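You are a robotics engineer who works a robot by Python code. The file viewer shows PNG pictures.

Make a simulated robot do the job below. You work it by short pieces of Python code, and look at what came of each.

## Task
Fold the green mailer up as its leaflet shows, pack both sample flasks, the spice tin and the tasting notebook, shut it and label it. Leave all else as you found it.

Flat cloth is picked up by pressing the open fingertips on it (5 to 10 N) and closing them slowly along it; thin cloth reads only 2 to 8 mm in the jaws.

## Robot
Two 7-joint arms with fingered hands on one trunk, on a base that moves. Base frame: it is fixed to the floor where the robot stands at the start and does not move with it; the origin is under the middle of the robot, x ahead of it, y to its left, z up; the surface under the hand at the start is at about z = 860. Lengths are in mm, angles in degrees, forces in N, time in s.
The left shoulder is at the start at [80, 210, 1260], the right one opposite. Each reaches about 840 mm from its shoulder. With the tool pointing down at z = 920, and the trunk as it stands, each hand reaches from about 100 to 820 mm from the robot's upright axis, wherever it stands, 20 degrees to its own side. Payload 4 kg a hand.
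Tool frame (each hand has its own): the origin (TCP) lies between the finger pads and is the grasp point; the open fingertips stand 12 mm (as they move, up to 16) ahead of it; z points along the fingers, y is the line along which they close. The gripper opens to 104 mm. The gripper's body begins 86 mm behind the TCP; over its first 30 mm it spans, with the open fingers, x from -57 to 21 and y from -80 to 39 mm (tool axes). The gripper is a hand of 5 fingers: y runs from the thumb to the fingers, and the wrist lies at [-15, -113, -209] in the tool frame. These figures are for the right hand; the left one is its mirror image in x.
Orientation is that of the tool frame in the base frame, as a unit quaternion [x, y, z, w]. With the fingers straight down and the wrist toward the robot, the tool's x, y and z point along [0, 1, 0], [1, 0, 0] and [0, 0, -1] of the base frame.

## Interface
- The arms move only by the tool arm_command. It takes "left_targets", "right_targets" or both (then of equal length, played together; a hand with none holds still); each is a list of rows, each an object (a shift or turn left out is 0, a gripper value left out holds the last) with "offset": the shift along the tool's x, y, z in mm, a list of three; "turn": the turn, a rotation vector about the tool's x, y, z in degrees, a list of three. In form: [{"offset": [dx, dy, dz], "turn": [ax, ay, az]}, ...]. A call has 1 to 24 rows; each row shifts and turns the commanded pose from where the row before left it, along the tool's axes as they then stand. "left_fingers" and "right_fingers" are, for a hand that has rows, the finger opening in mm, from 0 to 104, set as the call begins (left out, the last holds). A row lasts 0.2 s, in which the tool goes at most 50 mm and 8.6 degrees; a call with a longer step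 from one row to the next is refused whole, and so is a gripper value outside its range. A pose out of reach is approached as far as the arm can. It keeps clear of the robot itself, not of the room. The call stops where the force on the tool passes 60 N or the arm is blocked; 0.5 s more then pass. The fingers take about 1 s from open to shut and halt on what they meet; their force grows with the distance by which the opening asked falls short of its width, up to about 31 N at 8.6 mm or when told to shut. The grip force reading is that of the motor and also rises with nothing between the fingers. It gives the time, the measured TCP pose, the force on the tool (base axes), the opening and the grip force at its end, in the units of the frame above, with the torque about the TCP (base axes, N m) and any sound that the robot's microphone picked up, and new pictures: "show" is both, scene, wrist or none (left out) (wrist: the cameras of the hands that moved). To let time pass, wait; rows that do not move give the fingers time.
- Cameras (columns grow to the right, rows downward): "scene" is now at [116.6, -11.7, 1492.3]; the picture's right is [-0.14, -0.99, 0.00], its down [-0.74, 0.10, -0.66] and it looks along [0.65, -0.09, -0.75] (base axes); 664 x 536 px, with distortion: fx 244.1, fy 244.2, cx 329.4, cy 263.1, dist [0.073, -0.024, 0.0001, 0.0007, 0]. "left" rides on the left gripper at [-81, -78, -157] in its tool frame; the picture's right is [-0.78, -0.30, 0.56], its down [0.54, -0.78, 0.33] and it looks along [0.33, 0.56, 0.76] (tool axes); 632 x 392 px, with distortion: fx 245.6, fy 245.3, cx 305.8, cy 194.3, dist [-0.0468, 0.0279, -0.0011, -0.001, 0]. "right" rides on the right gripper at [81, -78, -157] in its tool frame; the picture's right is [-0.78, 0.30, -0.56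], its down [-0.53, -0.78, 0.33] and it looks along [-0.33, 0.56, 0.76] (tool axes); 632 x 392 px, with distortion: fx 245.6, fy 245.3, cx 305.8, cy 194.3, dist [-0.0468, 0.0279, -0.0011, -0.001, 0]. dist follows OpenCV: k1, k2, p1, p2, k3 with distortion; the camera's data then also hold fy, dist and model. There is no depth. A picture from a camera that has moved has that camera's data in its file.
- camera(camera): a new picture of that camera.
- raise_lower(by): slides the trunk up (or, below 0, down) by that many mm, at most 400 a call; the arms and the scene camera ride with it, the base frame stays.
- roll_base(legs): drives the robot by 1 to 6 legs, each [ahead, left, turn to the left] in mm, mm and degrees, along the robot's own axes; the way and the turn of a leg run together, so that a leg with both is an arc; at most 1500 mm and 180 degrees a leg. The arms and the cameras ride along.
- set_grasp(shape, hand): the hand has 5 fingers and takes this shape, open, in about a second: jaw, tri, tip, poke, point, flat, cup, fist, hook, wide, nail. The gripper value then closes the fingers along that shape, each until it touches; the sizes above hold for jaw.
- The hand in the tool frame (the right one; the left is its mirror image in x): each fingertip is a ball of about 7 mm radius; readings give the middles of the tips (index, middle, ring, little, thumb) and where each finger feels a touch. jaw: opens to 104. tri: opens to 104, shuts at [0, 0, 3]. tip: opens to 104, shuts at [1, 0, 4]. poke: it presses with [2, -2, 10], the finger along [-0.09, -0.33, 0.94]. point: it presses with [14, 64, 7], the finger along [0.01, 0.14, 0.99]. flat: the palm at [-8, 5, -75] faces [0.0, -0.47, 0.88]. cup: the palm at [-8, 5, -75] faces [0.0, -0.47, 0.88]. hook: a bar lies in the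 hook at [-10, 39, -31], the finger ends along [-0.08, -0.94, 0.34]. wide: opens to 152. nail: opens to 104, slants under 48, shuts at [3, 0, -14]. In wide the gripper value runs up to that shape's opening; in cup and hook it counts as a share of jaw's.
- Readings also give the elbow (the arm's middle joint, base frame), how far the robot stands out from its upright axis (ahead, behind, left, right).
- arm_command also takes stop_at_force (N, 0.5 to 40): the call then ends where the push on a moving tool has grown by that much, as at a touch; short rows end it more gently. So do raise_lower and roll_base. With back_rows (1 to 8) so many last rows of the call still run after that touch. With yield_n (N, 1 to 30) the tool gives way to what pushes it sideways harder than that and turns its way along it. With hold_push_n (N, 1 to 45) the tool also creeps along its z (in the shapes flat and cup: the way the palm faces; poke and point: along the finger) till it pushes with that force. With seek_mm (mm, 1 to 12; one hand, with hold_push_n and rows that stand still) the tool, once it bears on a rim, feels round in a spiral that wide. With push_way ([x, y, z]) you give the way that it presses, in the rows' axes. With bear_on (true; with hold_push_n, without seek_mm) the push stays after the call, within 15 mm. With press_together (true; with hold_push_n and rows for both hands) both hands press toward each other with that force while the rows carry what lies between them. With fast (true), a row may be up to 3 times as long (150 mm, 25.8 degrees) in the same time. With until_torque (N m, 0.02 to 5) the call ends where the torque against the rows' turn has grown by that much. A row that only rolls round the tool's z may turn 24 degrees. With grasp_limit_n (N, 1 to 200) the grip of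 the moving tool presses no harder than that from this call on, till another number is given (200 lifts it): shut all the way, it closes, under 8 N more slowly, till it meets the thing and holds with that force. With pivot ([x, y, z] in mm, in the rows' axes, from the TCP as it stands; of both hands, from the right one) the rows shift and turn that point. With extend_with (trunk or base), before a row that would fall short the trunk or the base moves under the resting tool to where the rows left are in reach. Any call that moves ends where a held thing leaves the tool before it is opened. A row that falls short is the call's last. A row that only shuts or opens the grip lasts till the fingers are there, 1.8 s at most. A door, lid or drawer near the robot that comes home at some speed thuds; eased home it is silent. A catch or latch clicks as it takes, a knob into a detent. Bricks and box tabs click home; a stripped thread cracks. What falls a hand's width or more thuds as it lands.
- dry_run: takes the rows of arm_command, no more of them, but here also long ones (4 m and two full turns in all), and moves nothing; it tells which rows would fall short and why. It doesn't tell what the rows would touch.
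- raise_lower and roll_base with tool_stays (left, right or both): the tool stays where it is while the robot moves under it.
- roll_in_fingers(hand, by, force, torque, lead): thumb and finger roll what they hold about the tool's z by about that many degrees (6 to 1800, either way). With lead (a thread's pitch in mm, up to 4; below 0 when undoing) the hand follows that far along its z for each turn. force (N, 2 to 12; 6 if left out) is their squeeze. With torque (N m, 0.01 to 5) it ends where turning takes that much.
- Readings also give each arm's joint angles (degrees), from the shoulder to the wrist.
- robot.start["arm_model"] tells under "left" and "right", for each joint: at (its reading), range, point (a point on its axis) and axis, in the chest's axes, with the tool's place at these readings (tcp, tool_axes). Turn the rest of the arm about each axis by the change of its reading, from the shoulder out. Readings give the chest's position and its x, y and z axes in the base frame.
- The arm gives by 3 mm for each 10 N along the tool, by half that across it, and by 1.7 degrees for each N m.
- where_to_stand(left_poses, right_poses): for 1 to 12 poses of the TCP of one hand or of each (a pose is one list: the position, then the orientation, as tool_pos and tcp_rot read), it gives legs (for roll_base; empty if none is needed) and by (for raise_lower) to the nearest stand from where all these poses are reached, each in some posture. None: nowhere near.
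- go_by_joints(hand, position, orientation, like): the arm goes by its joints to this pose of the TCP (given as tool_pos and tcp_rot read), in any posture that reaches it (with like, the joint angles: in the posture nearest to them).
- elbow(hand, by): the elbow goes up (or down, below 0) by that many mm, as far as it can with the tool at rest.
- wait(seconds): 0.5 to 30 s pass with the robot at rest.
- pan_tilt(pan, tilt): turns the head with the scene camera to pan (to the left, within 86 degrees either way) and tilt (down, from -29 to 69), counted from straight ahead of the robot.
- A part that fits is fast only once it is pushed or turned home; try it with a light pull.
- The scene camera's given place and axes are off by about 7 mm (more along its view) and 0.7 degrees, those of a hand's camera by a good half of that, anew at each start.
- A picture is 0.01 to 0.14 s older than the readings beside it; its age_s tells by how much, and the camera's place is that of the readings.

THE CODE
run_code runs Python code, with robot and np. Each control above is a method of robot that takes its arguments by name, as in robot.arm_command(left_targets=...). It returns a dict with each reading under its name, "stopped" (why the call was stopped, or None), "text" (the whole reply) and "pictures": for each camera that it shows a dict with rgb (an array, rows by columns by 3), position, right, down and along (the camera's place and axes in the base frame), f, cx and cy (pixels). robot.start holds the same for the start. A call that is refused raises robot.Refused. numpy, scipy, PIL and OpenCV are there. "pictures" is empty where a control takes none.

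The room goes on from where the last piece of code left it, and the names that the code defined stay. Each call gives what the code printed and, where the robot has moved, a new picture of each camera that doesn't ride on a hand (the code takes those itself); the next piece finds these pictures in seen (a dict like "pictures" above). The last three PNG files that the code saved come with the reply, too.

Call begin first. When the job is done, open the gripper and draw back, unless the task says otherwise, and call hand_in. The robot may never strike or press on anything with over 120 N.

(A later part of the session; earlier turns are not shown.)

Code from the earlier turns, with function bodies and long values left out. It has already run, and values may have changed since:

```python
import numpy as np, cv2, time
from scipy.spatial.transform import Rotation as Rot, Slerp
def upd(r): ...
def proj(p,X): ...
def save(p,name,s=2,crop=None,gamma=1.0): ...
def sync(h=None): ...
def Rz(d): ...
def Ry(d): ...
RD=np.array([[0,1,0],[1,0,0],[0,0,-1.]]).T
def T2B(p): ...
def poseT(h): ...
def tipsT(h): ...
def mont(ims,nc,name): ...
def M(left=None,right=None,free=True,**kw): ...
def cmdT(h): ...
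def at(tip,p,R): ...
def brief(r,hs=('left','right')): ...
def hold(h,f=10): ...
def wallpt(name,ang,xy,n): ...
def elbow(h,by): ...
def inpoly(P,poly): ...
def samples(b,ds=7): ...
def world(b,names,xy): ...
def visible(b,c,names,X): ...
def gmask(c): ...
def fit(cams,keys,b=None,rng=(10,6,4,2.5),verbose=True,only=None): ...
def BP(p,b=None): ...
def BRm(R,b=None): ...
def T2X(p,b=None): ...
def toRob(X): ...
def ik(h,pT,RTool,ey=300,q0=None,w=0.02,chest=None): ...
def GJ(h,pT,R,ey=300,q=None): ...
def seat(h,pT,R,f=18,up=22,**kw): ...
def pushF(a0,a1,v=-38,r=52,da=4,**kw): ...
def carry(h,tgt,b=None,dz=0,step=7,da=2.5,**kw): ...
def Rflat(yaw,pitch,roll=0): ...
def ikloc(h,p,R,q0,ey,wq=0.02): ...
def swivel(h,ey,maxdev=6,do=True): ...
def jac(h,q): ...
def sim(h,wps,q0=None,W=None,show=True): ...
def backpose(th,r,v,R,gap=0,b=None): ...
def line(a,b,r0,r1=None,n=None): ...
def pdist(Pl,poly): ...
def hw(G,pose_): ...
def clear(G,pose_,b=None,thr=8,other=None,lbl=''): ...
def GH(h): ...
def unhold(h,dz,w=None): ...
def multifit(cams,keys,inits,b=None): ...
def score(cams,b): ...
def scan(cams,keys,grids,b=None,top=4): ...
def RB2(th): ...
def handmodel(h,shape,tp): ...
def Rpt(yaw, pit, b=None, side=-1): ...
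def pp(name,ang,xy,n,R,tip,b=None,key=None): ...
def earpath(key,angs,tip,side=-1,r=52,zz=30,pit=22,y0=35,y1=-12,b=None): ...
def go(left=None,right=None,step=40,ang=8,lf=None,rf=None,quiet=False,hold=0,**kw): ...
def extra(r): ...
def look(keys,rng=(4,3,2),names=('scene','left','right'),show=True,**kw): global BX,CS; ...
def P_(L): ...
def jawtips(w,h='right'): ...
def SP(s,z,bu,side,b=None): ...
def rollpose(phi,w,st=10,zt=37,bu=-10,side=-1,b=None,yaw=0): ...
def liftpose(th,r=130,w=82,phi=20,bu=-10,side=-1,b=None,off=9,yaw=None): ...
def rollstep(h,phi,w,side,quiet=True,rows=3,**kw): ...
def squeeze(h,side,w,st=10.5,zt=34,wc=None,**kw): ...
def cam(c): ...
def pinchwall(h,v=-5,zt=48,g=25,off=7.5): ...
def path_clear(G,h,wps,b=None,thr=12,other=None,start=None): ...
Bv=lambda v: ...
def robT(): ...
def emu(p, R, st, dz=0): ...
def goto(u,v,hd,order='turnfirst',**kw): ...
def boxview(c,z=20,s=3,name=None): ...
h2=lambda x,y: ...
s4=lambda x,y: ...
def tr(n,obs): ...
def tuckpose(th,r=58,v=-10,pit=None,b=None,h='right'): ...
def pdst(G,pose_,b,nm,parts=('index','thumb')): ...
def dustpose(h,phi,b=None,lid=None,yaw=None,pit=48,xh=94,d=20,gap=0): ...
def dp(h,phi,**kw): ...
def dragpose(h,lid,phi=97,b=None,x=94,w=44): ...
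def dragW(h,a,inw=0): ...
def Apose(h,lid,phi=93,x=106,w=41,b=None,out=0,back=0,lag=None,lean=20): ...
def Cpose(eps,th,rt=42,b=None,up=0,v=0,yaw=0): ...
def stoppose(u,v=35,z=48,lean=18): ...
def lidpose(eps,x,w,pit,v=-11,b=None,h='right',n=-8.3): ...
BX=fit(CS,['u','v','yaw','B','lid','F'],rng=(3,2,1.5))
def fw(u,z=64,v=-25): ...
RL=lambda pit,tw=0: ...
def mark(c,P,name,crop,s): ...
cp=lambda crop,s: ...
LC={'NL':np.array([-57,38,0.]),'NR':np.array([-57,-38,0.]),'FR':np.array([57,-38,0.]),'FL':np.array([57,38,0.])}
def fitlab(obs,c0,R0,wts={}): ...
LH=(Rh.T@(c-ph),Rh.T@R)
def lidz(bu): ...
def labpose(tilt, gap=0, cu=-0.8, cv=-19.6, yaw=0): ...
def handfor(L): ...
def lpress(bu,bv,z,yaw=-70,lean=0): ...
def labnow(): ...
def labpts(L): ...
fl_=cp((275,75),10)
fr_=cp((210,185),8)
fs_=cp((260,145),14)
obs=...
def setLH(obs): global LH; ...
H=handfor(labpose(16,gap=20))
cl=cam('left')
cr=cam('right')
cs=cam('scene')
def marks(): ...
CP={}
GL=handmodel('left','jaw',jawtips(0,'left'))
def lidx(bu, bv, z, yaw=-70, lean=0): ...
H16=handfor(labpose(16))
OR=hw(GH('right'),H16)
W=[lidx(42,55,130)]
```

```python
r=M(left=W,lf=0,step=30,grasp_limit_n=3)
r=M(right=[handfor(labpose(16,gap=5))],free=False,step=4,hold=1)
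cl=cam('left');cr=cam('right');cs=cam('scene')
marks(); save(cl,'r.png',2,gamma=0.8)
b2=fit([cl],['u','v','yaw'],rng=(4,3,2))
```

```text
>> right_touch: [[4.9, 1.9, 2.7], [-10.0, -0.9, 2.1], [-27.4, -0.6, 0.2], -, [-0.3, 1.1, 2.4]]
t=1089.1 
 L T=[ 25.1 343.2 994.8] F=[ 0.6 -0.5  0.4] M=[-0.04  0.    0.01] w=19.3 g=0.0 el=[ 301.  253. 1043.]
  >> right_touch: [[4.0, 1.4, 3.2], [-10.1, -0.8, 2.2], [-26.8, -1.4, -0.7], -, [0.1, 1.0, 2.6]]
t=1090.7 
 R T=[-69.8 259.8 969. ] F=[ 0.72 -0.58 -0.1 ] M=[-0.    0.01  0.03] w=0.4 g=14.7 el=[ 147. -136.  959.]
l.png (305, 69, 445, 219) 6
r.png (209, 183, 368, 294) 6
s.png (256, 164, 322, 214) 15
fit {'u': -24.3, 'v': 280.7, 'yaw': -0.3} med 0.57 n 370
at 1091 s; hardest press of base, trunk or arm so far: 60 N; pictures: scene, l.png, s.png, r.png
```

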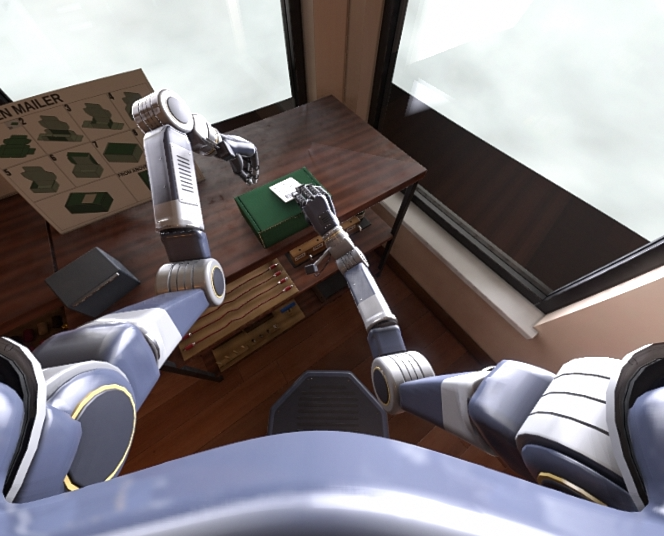

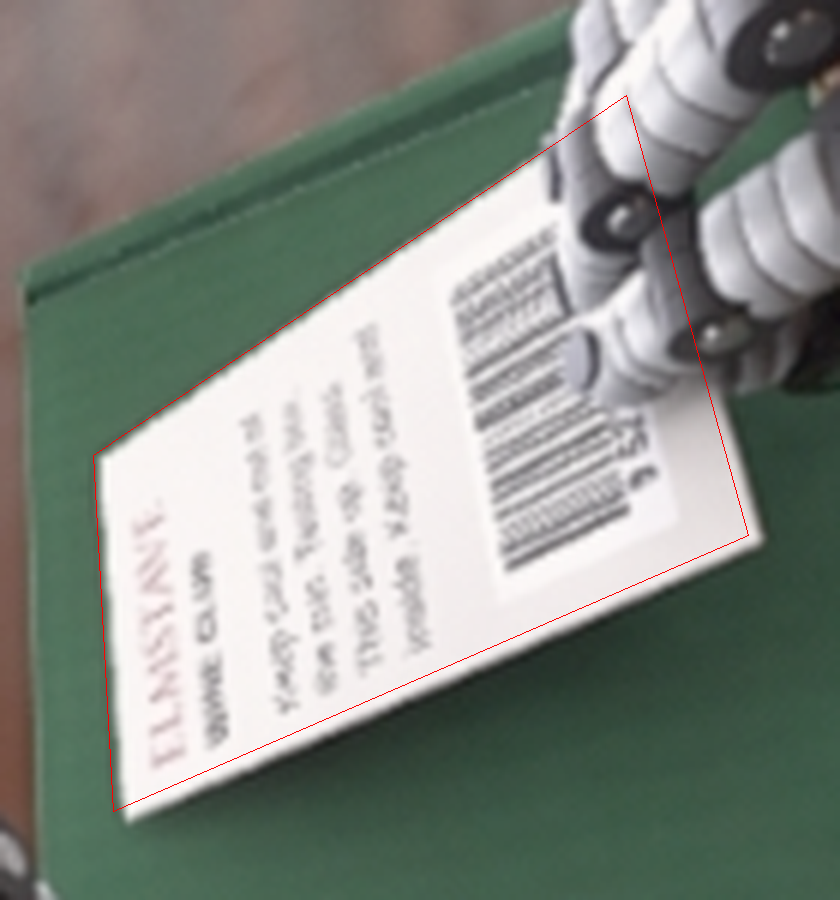

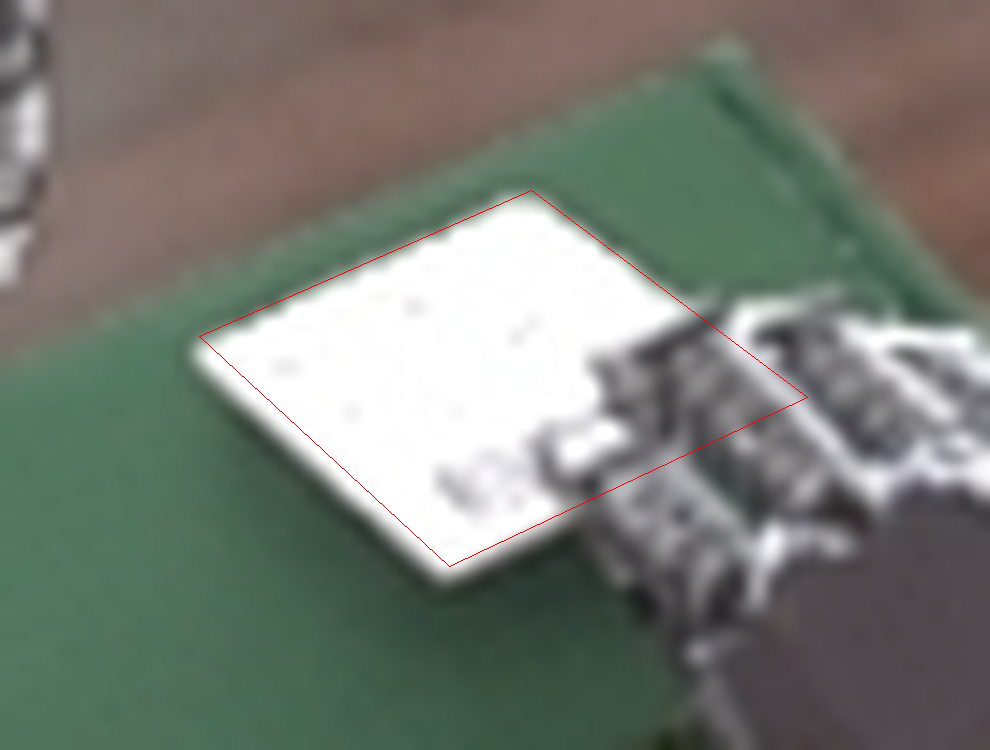

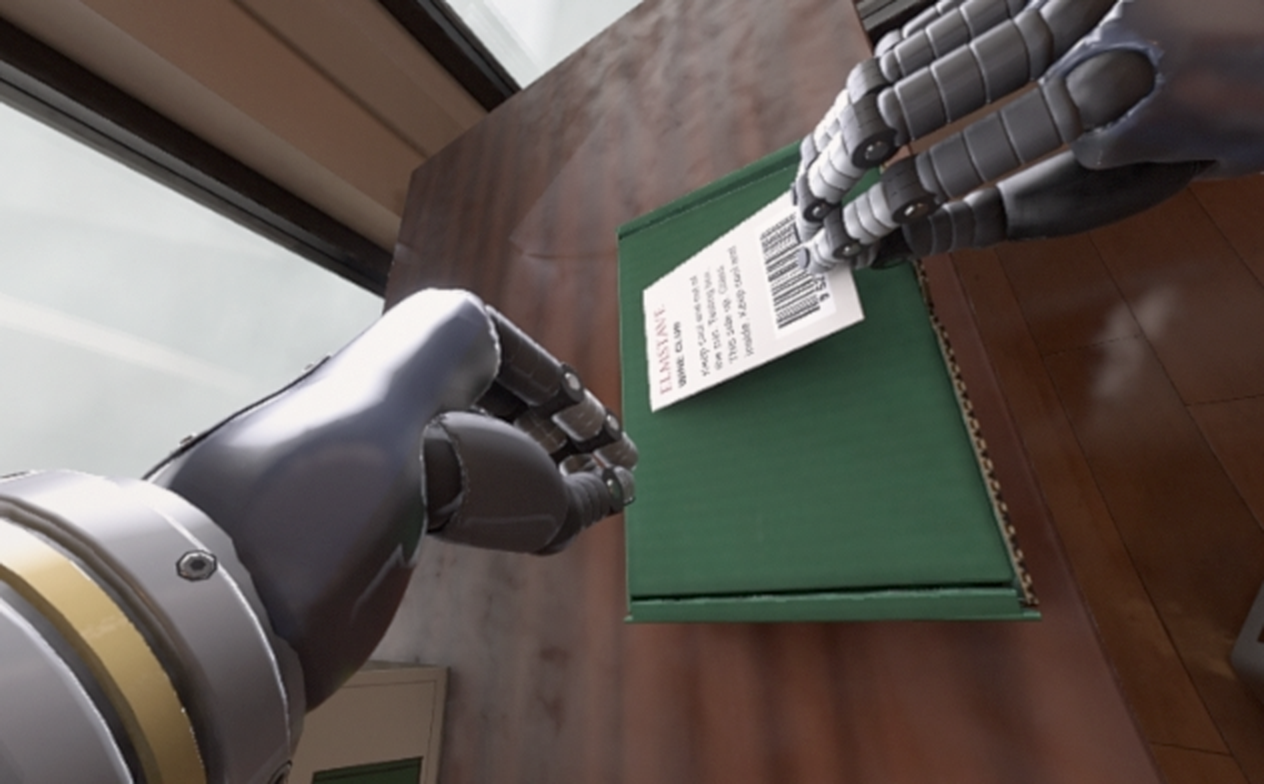

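```python
r=M(right=[handfor(labpose(16,gap=2))],free=False,step=1,hold=1,stop_at_force=2)
cl=cam('left');cr=cam('right');cs=cam('scene')
boxview(cl,77,4,'l.png'); boxview(cs,77,4,'s.png')
```

```text
>> right_touch: [[4.4, 1.2, 2.8], [-9.8, -0.5, 1.9], [-27.2, -0.6, 0.5], -, [0.7, 0.6, 2.0]]
t=1091.8 
 R T=[-70.5 259.2 967.2] F=[ 0.31 -0.04 -0.4 ] M=[-0.02 -0.05  0.03] w=0.3 g=14.8 el=[ 147. -136.  959.]
at 1092 s; hardest press of base, trunk or arm so far: 60 N; pictures: scene, l.png, s.png
```

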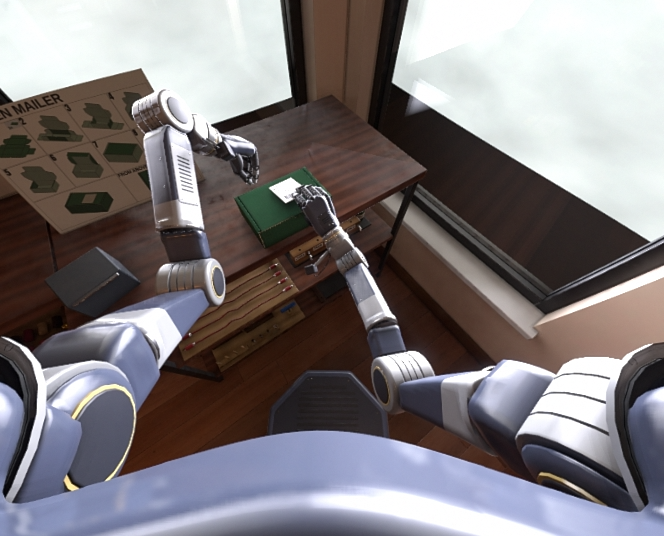

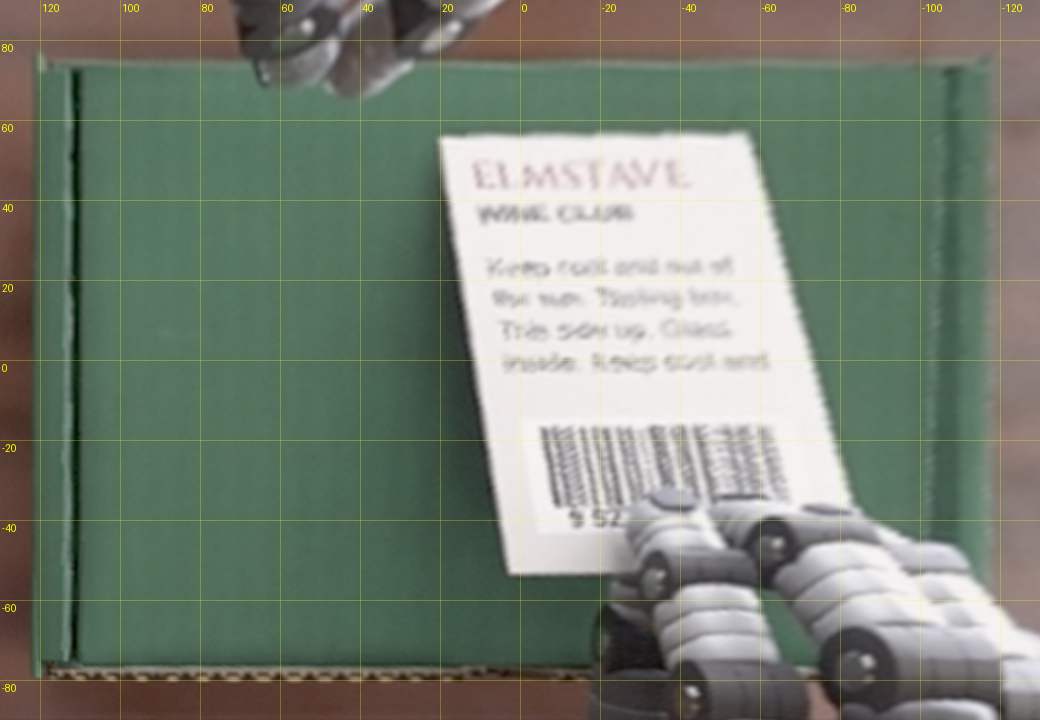

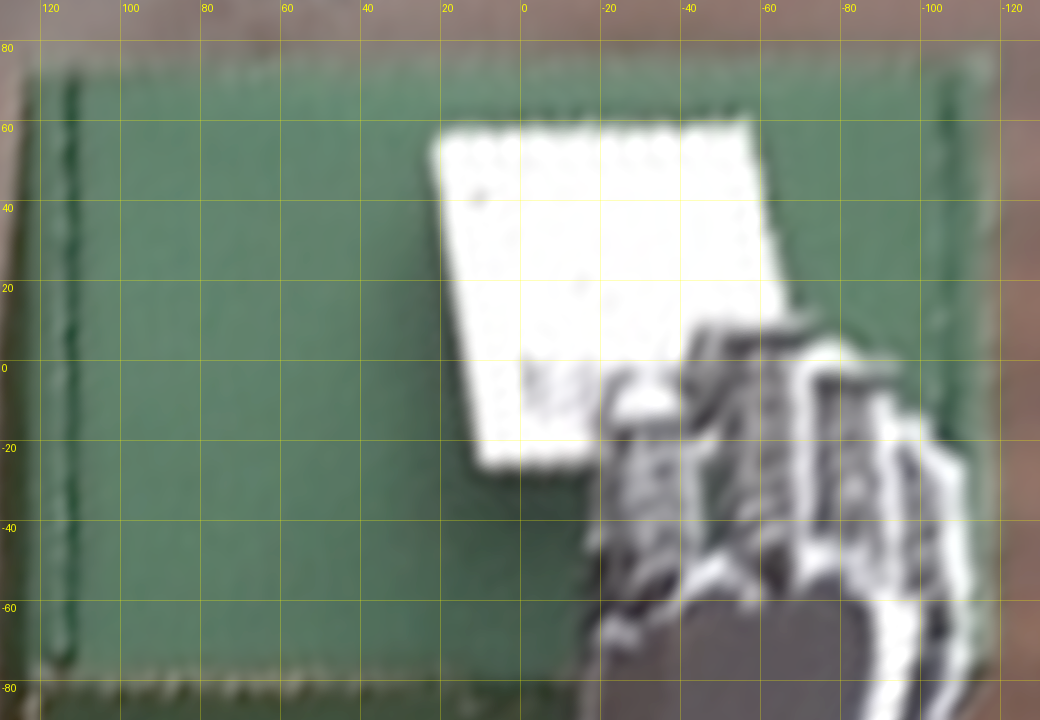

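```python
r=M(right=[handfor(labpose(16,gap=-1.5))],free=False,step=1,hold=1,stop_at_force=2)
cl=cam('left'); a=boxview(cl,77,3)
p1,R1=cmdT('right')
r=M(right=[(p1+[0,0,1],R1)],free=False,rf=6,hold=3)
print([l for l in r['text'].split('\n') if 'touch' in l],tipsT('right').round(1))
cl=cam('left');cr=cam('right'); b=boxview(cl,77,3); mont([a,b],1,'l.png'); save(cr,'r.png',4,crop=(160,120,420,340),gamma=0.7)
```

```text
>> right_touch: [[4.4, 1.9, 3.5], [-10.0, -0.5, 2.7], [-26.5, -0.9, -1.0], -, [0.2, 1.0, 2.4]]
t=1093.0 
 R T=[-71.  260.2 962.7] F=[ 0.37 -0.34  0.2 ] M=[ 0.03 -0.03  0.  ] w=0.3 g=14.9 el=[ 151. -138.  963.]
t=1094.2 
 R T=[-69.9 260.3 964.2] F=[0.15 0.15 0.39] M=[ 0.02 -0.03  0.05] w=5.8 g=0.0 el=[ 151. -138.  963.]
[] [[-64.7 266.2 971.9]
 [-65.3 249.9 973.8]
 [-66.5 234.1 976.8]
 [-79.1 219.9 981.1]
 [-69.5 258.9 955.1]]
at 1094 s; hardest press of base, trunk or arm so far: 60 N; pictures: scene, l.png, r.png
```

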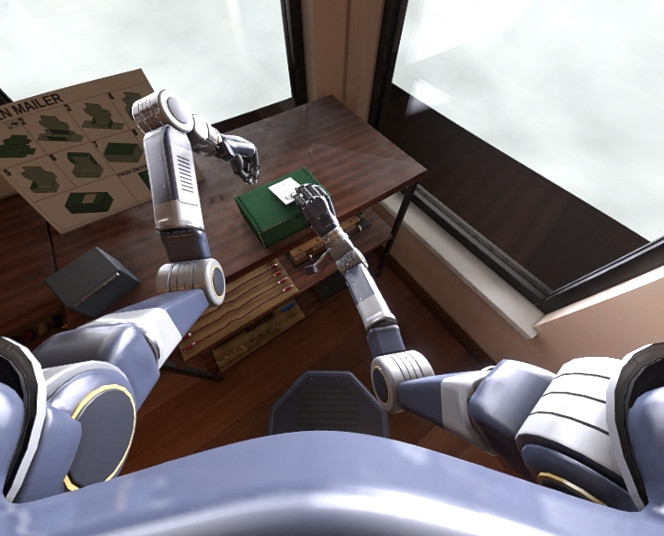

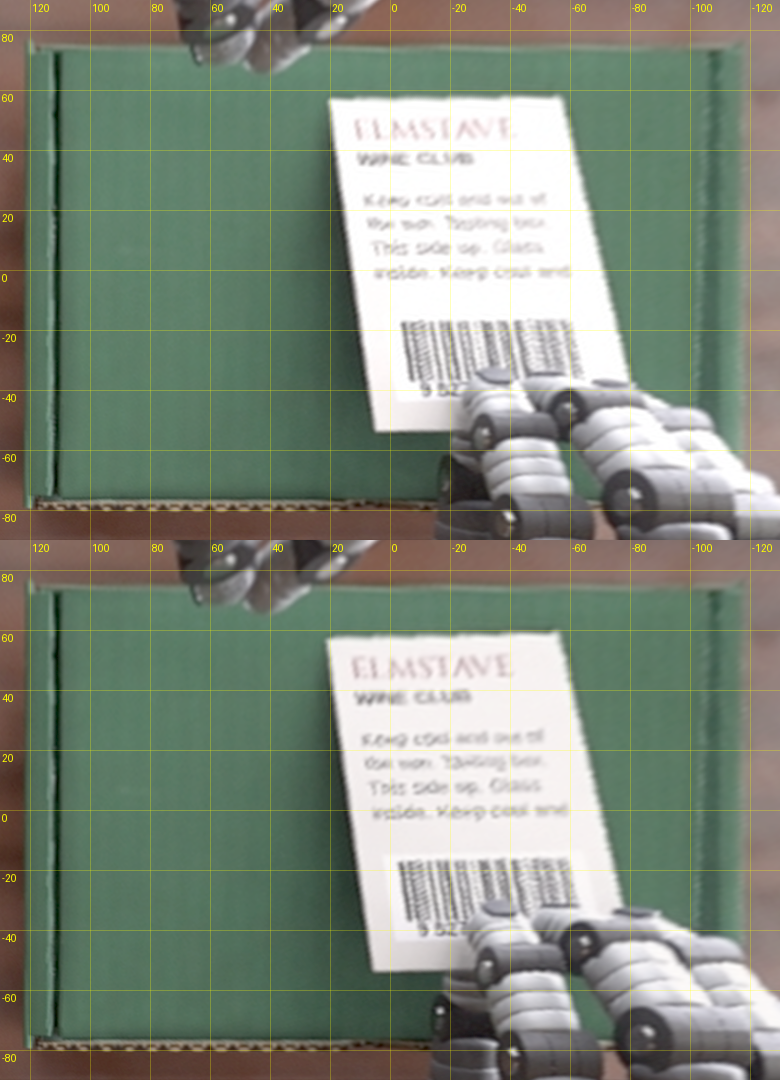

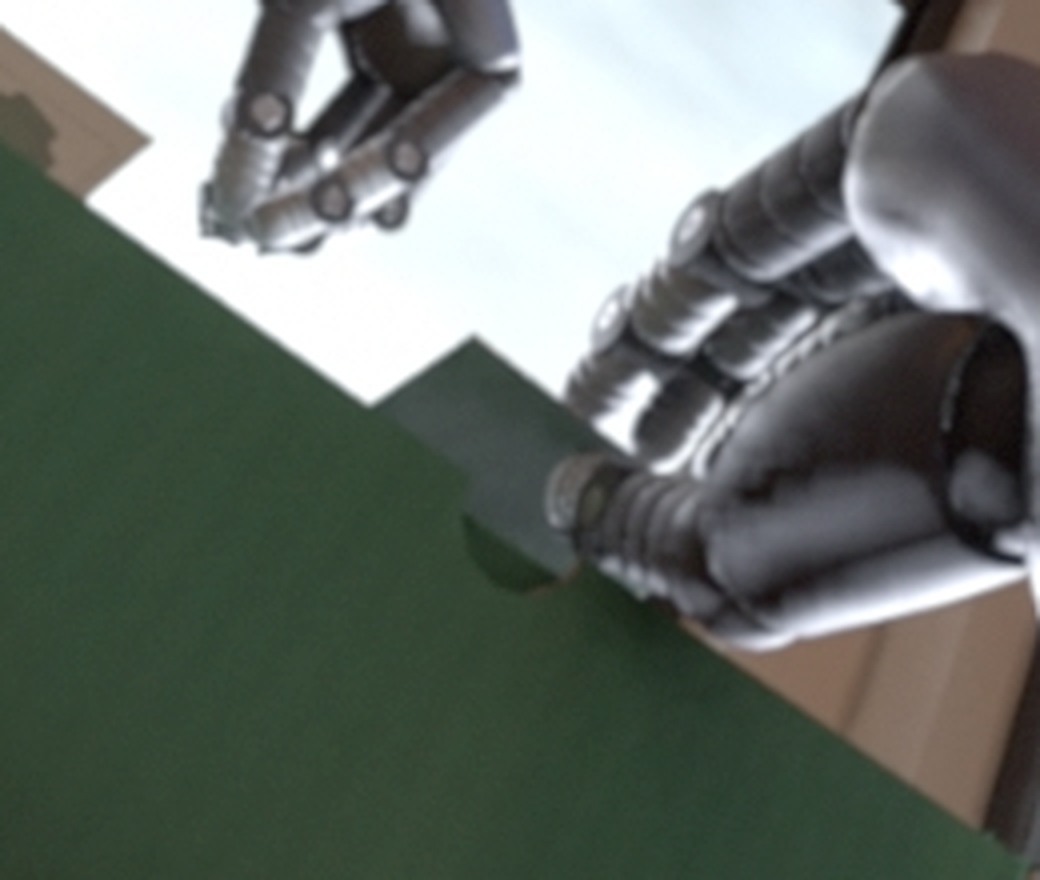

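```python
p1,R1=cmdT('right')
r=M(right=[(p1+[-4,0,-2],R1)],free=False,step=1,hold=1,stop_at_force=2)
cl=cam('left');cr=cam('right'); c_=boxview(cl,77,3); mont([b,c_],1,'l.png'); save(cr,'r.png',4,crop=(160,120,420,340),gamma=0.7)
```

```text
>> right_touch: [-, -, -, -, [2.0, -31.5, -23.9]]
t=1095.7 
 R T=[-73.1 259.8 963.4] F=[-0.61 -0.01  0.3 ] M=[0. 0. 0.] w=5.9 g=0.0 el=[ 148. -139.  958.]
at 1096 s; hardest press of base, trunk or arm so far: 60 N; pictures: scene, l.png, r.png
```

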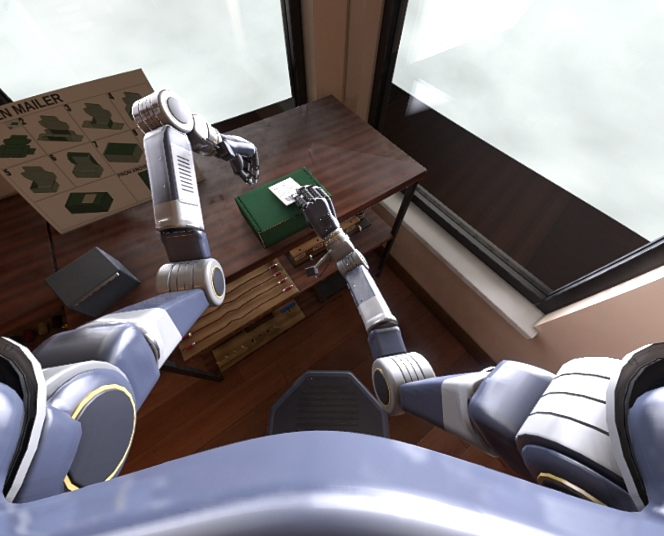

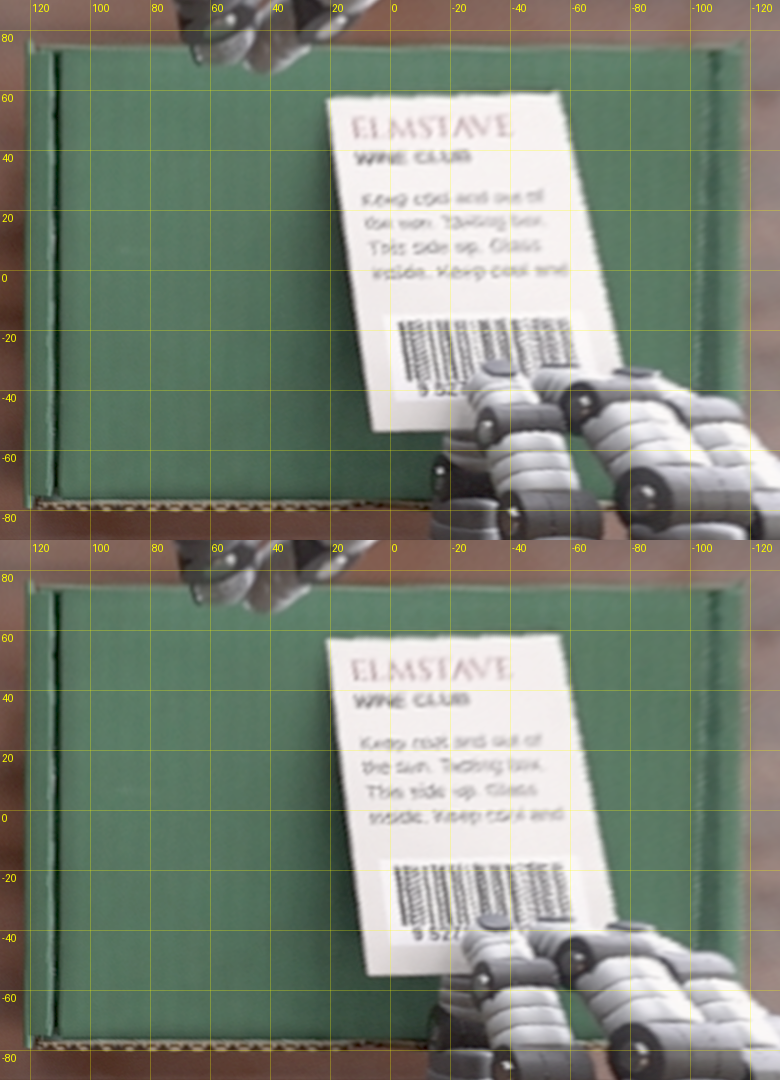

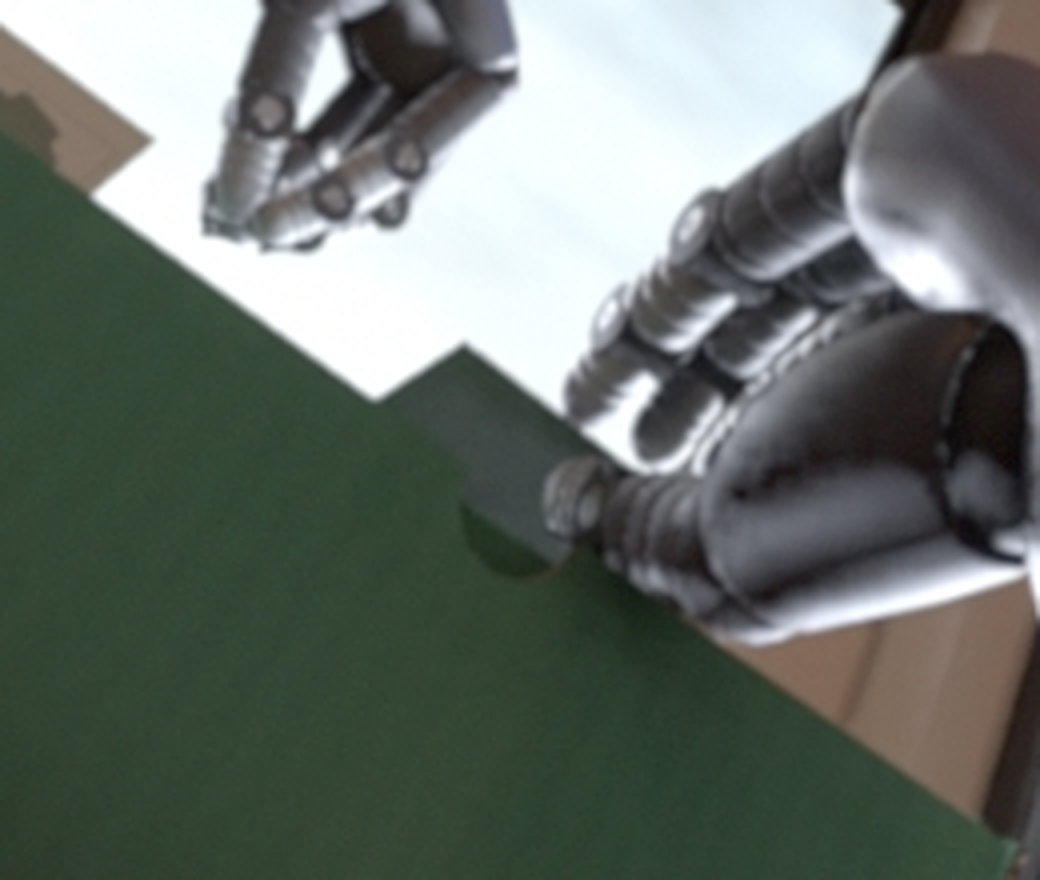

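```python
p1,R1=cmdT('right'); ims=[]
for du,dz in((-4,0.5),(-8,0),(-12,-1),(-18,-2)):
    r=M(right=[(p1+[du,0,dz],R1)],free=False,step=1,hold=1,stop_at_force=2)
    cl=cam('left'); ims.append(boxview(cl,77,2.5 if False else 3))
    if r['stopped']: break
mont(ims,2,'l.png'); cr=cam('right'); save(cr,'r.png',4,crop=(160,120,420,340),gamma=0.7)
```

```text
t=1097.2 
 R T=[-77.5 261.3 961. ] F=[-1.    0.42 -0.2 ] M=[ 0.    0.   -0.04] w=6.8 g=0.1 el=[ 143. -141.  961.]
t=1098.8 
 R T=[-81.6 259.7 962.1] F=[0.34 0.88 0.  ] M=[ 0.01  0.01 -0.04] w=6.8 g=0.1 el=[ 141. -143.  957.]
t=1100.2 
 R T=[-85.4 259.8 961.3] F=[0.24 0.35 0.3 ] M=[ 0.01 -0.01  0.  ] w=6.8 g=0.0 el=[ 138. -144.  960.]
t=1102.1 
 R T=[-92.  260.  960.2] F=[ 1.14 -0.09  0.3 ] M=[-0.01  0.01  0.04] w=6.8 g=0.0 el=[ 130. -150.  952.]
at 1102 s; hardest press of base, trunk or arm so far: 60 N; pictures: scene, l.png, r.png
```

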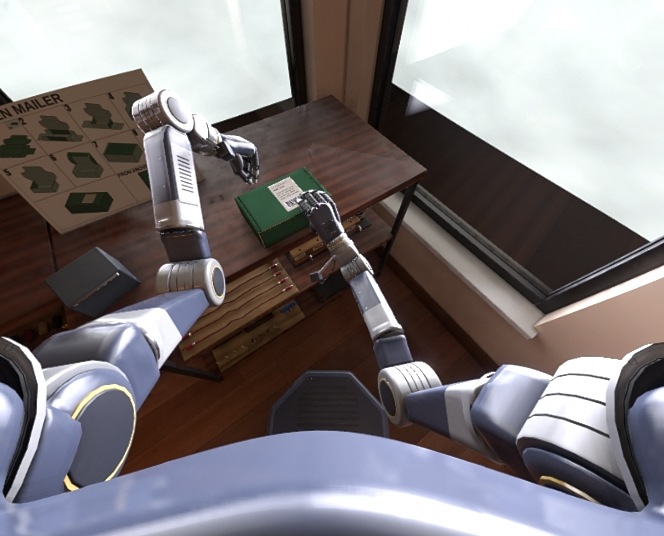

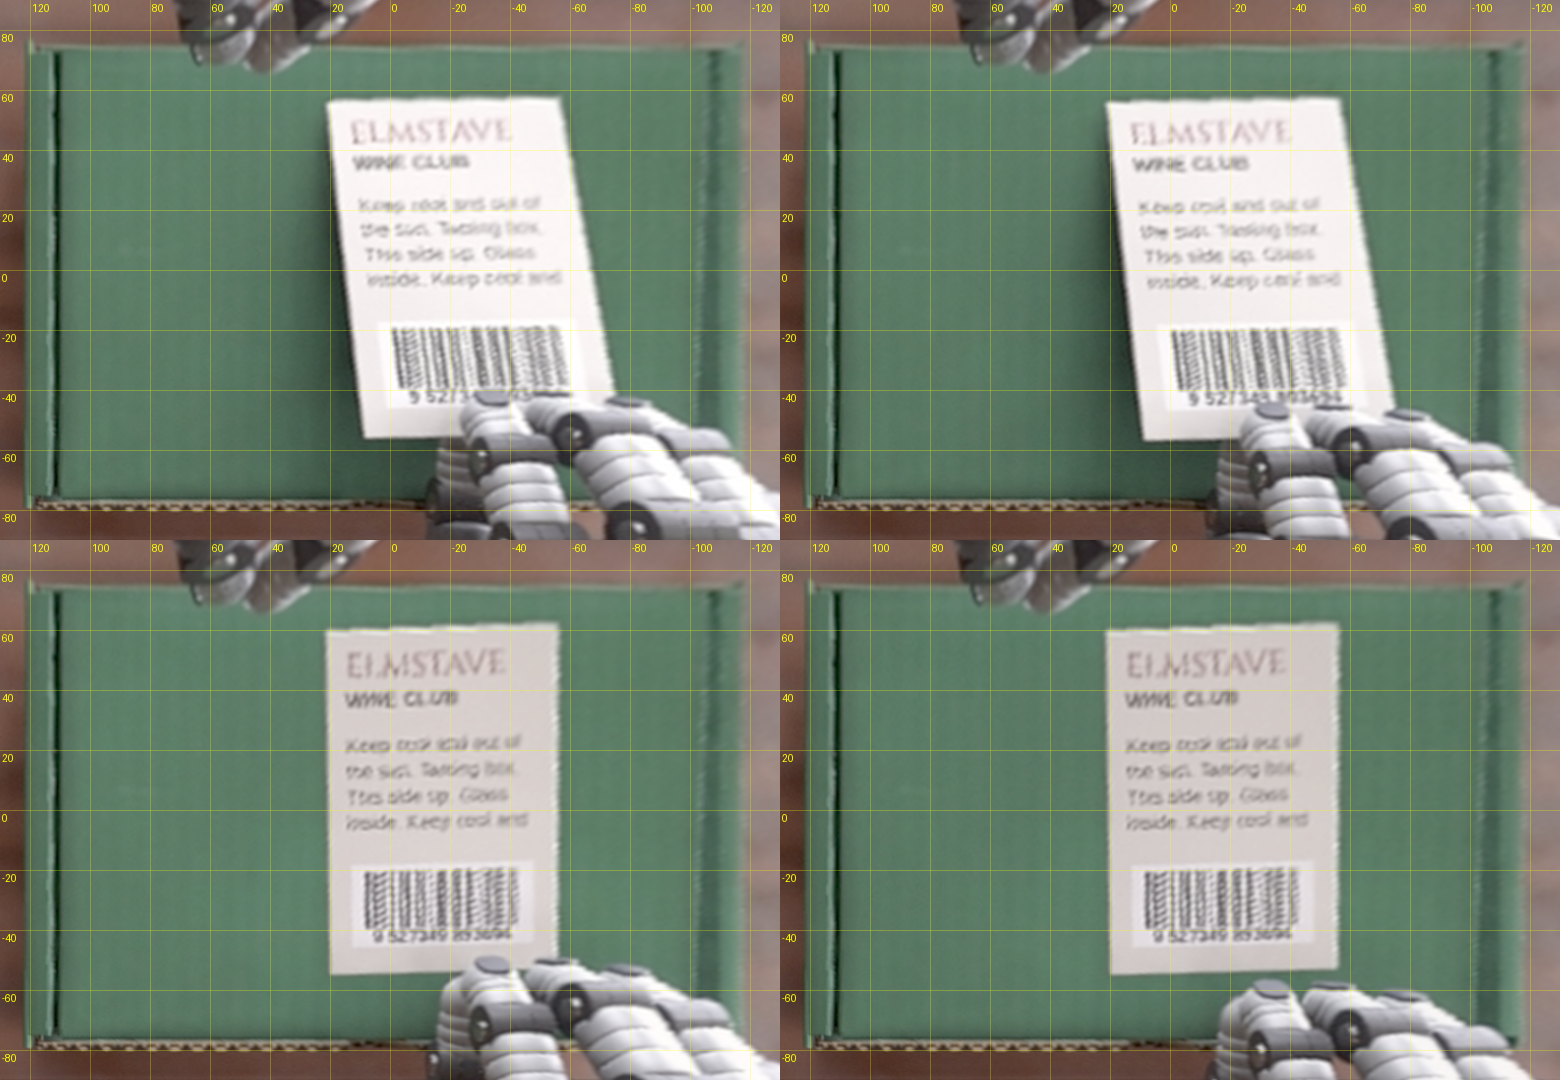

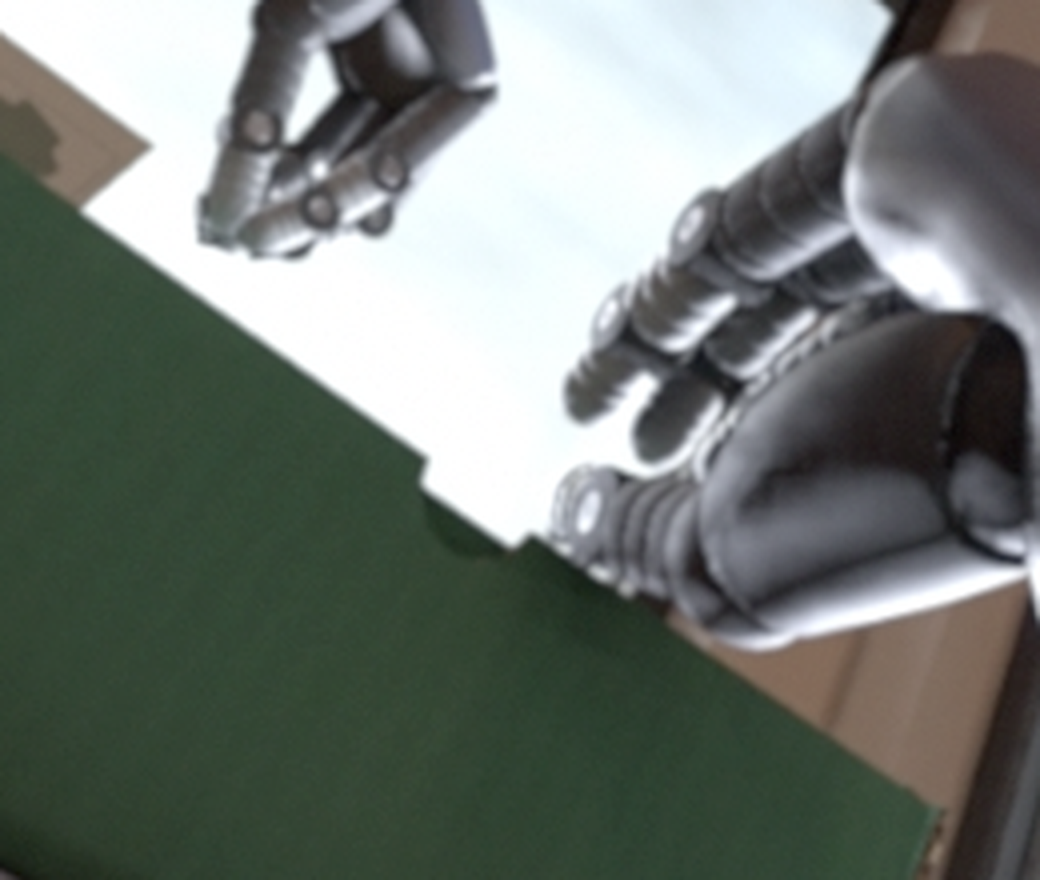

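```python
p1,R1=cmdT('right')
W=[(p1+[-25,0,3],R1),(p1+[-60,-10,45],R1)]; sim('right',W)
r=M(right=W,free=False,step=15)
def lp(bu,bv,z,yaw=-75):
    R=BRm(Rz(yaw)@RD); return at([2.3,7.3,4],BP([bu,bv,z]),R)
def press(bu,bv,f=8,n=5):
    M(left=[lp(bu,bv,94)],step=20,quiet=True,free=False)
    r=M(left=[lp(bu,bv,74)],free=False,step=1.5,stop_at_force=2.5,quiet=True)
    r=upd(robot.arm_command(left_targets=[{}]*n,hold_push_n=f)); extra(r); sync('left')
    t=tipsT('left'); print((bu,bv),'tip z',(t[:,2]-860).round(1)); brief(r,['left'])
    p,R=cmdT('left'); M(left=[(p+[0,0,12],R)],free=False,step=6,quiet=True)
M(left=[lp(4,-22,110)],step=25,grasp_limit_n=10,lf=0)
press(4,-22)
cl=cam('left');cr=cam('right'); boxview(cl,77,4,'l.png'); save(cr,'r.png',2,gamma=0.7)
```

```text
sim [ -45.   14.   32.   64.  143.  -46. -154.] el [ 111. -164.  949.] err 0.0
  sim [ -46.    6.   31.   79.  142.  -39. -146.] el [  83. -192.  944.] err 0.0
t=1103.8 
 R T=[-152.2  249.  1005.2] F=[ 0.86 -0.25 -0.6 ] M=[-0.   -0.04  0.01] w=6.8 g=0.1 el=[  84. -191.  942.]
t=1105.1 
 L T=[-23.4 261.7 974.7] F=[ 0.55  0.31 -0.1 ] M=[-0.01  0.02 -0.03] w=0.1 g=9.8 el=[ 303.  217. 1039.]
t=1108.2 STOP:stopped in row 10 (left hand): the force on the tool changed by as much as was asked; the commanded pose now l 
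 L T=[-20.1 262.8 948. ] F=[-0.22 -0.45  0.7 ] M=[ 0.05 -0.03  0.03] w=0.1 g=10.4 el=[ 291.  220. 1029.]
(4, -22) tip z [83.9 85.  88.1 99.6 85.7]
t=1109.5 
 L T=[-21.5 262.7 947.6] F=[-0.   -0.33  6.6 ] M=[-0.05  0.05  0.02] w=0.1 g=10.2 el=[ 295.  217. 1032.]
at 1111 s; hardest press of base, trunk or arm so far: 60 N; pictures: scene, l.png, r.png
```

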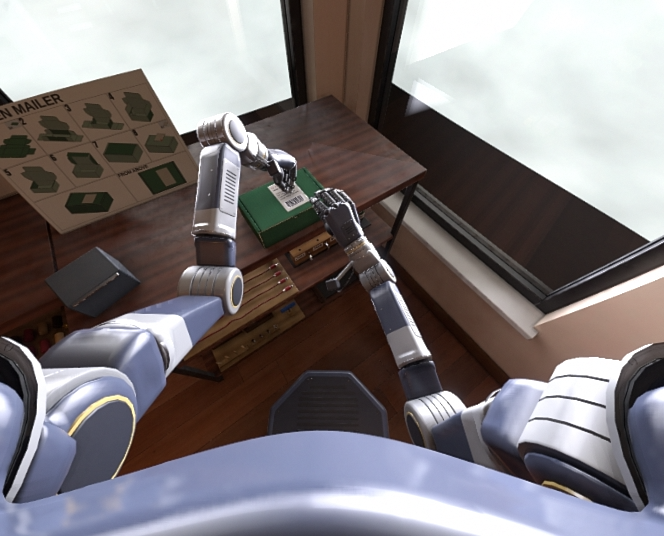

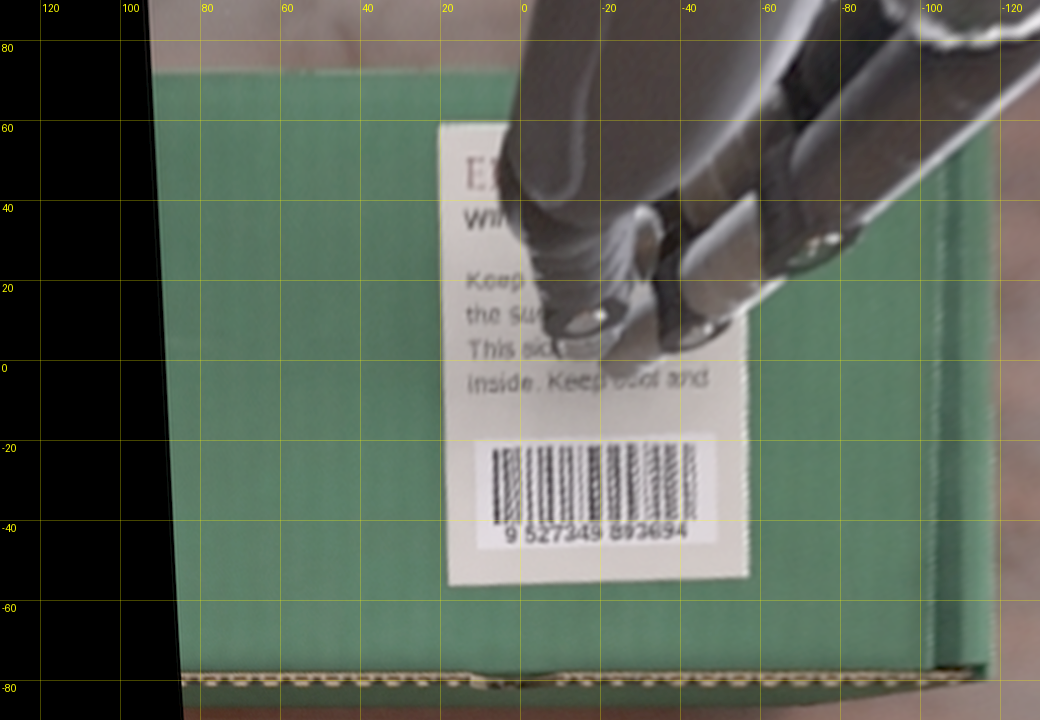

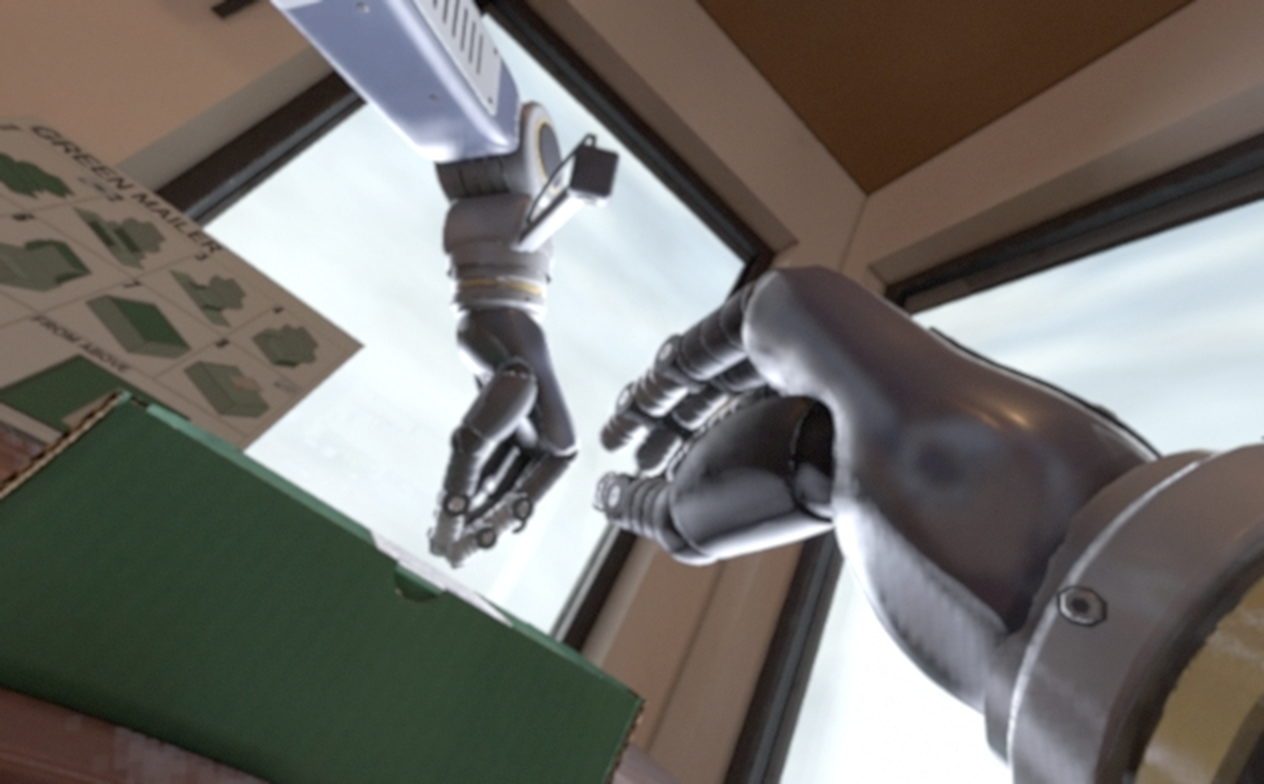

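```python
p1,R1=cmdT('right')
W=[(p1+[-30,-50,10],R1)]; sim('right',W)
r=M(right=W,step=25)
OR=hw(GH('right'),poseT('right'))
for q in [(-36,-45),(-36,2)]: clear(GH('left'),lp(*q,84),thr=-5,other=OR,lbl=str(q))
import io,contextlib
def press(bu,bv,f=9,n=8):
    s=io.StringIO()
    with contextlib.redirect_stdout(s):
        M(left=[lp(bu,bv,92)],step=20,quiet=True,free=False)
        r=M(left=[lp(bu,bv,74)],free=False,step=1.5,stop_at_force=2.5,quiet=True)
        r=upd(robot.arm_command(left_targets=[{}]*n,hold_push_n=f)); extra(r); sync('left')
        t=tipsT('left'); brief(r,['left'])
        p,R=cmdT('left'); M(left=[(p+[0,0,11],R)],free=False,step=6,quiet=True)
    L=s.getvalue().strip().split('\n'); print((bu,bv),(t[:2,2]-860).round(1),L[-1][:70],[l for l in L if '>>' in l and 'touch' not in l])
for q in [(4,-22),(42,-22),(42,-45),(42,0),(17,0),(17,-45)]: press(*q)
cl=cam('left'); boxview(cl,77,4,'l.png')
```

```text
sim [ -38.    5.   34.   83.  131.  -44. -132.] el [  78. -197.  944.] err 0.0
t=1112.6 
 R T=[-180.5  199.1 1015.1] F=[ 0.52  0.5  -0.2 ] M=[-0.01 -0.04  0.02] w=6.8 g=0.1 el=[  77. -200.  943.]
(-36, -45) 
(-36, 2) 
(4, -22) [82.9 84.8]  L T=[-20.4 262.9 947.5] F=[-1.05 -0.2   8.04] M=[-0.07  0.04  0.  ] w []
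(42, -22) [85.5 86.1]  L T=[ 15.6 261.9 948.8] F=[ 0.17 -0.78  8.01] M=[-0.06  0.06 -0.04] w []
(42, -45) [84.4 85. ]  L T=[ 16.6 241.7 947.7] F=[0.45 0.17 7.4 ] M=[-0.05  0.05 -0.03] w=0. []
(42, 0) [86.  86.5]  L T=[ 17.3 284.5 949.3] F=[-0.28  0.03  7.95] M=[-0.04  0.03 -0.01] w []
(17, 0) [85.7 86.3]  L T=[ -8.2 285.1 949. ] F=[-0.19 -0.37  7.55] M=[-0.07 -0.03 -0.01] w []
(17, -45) [84.9 85.5]  L T=[ -8.3 240.3 948.2] F=[-0.34 -0.55  7.85] M=[-0.08  0.01  0.  ] w []
at 1141 s; hardest press of base, trunk or arm so far: 60 N; pictures: scene, l.png
```

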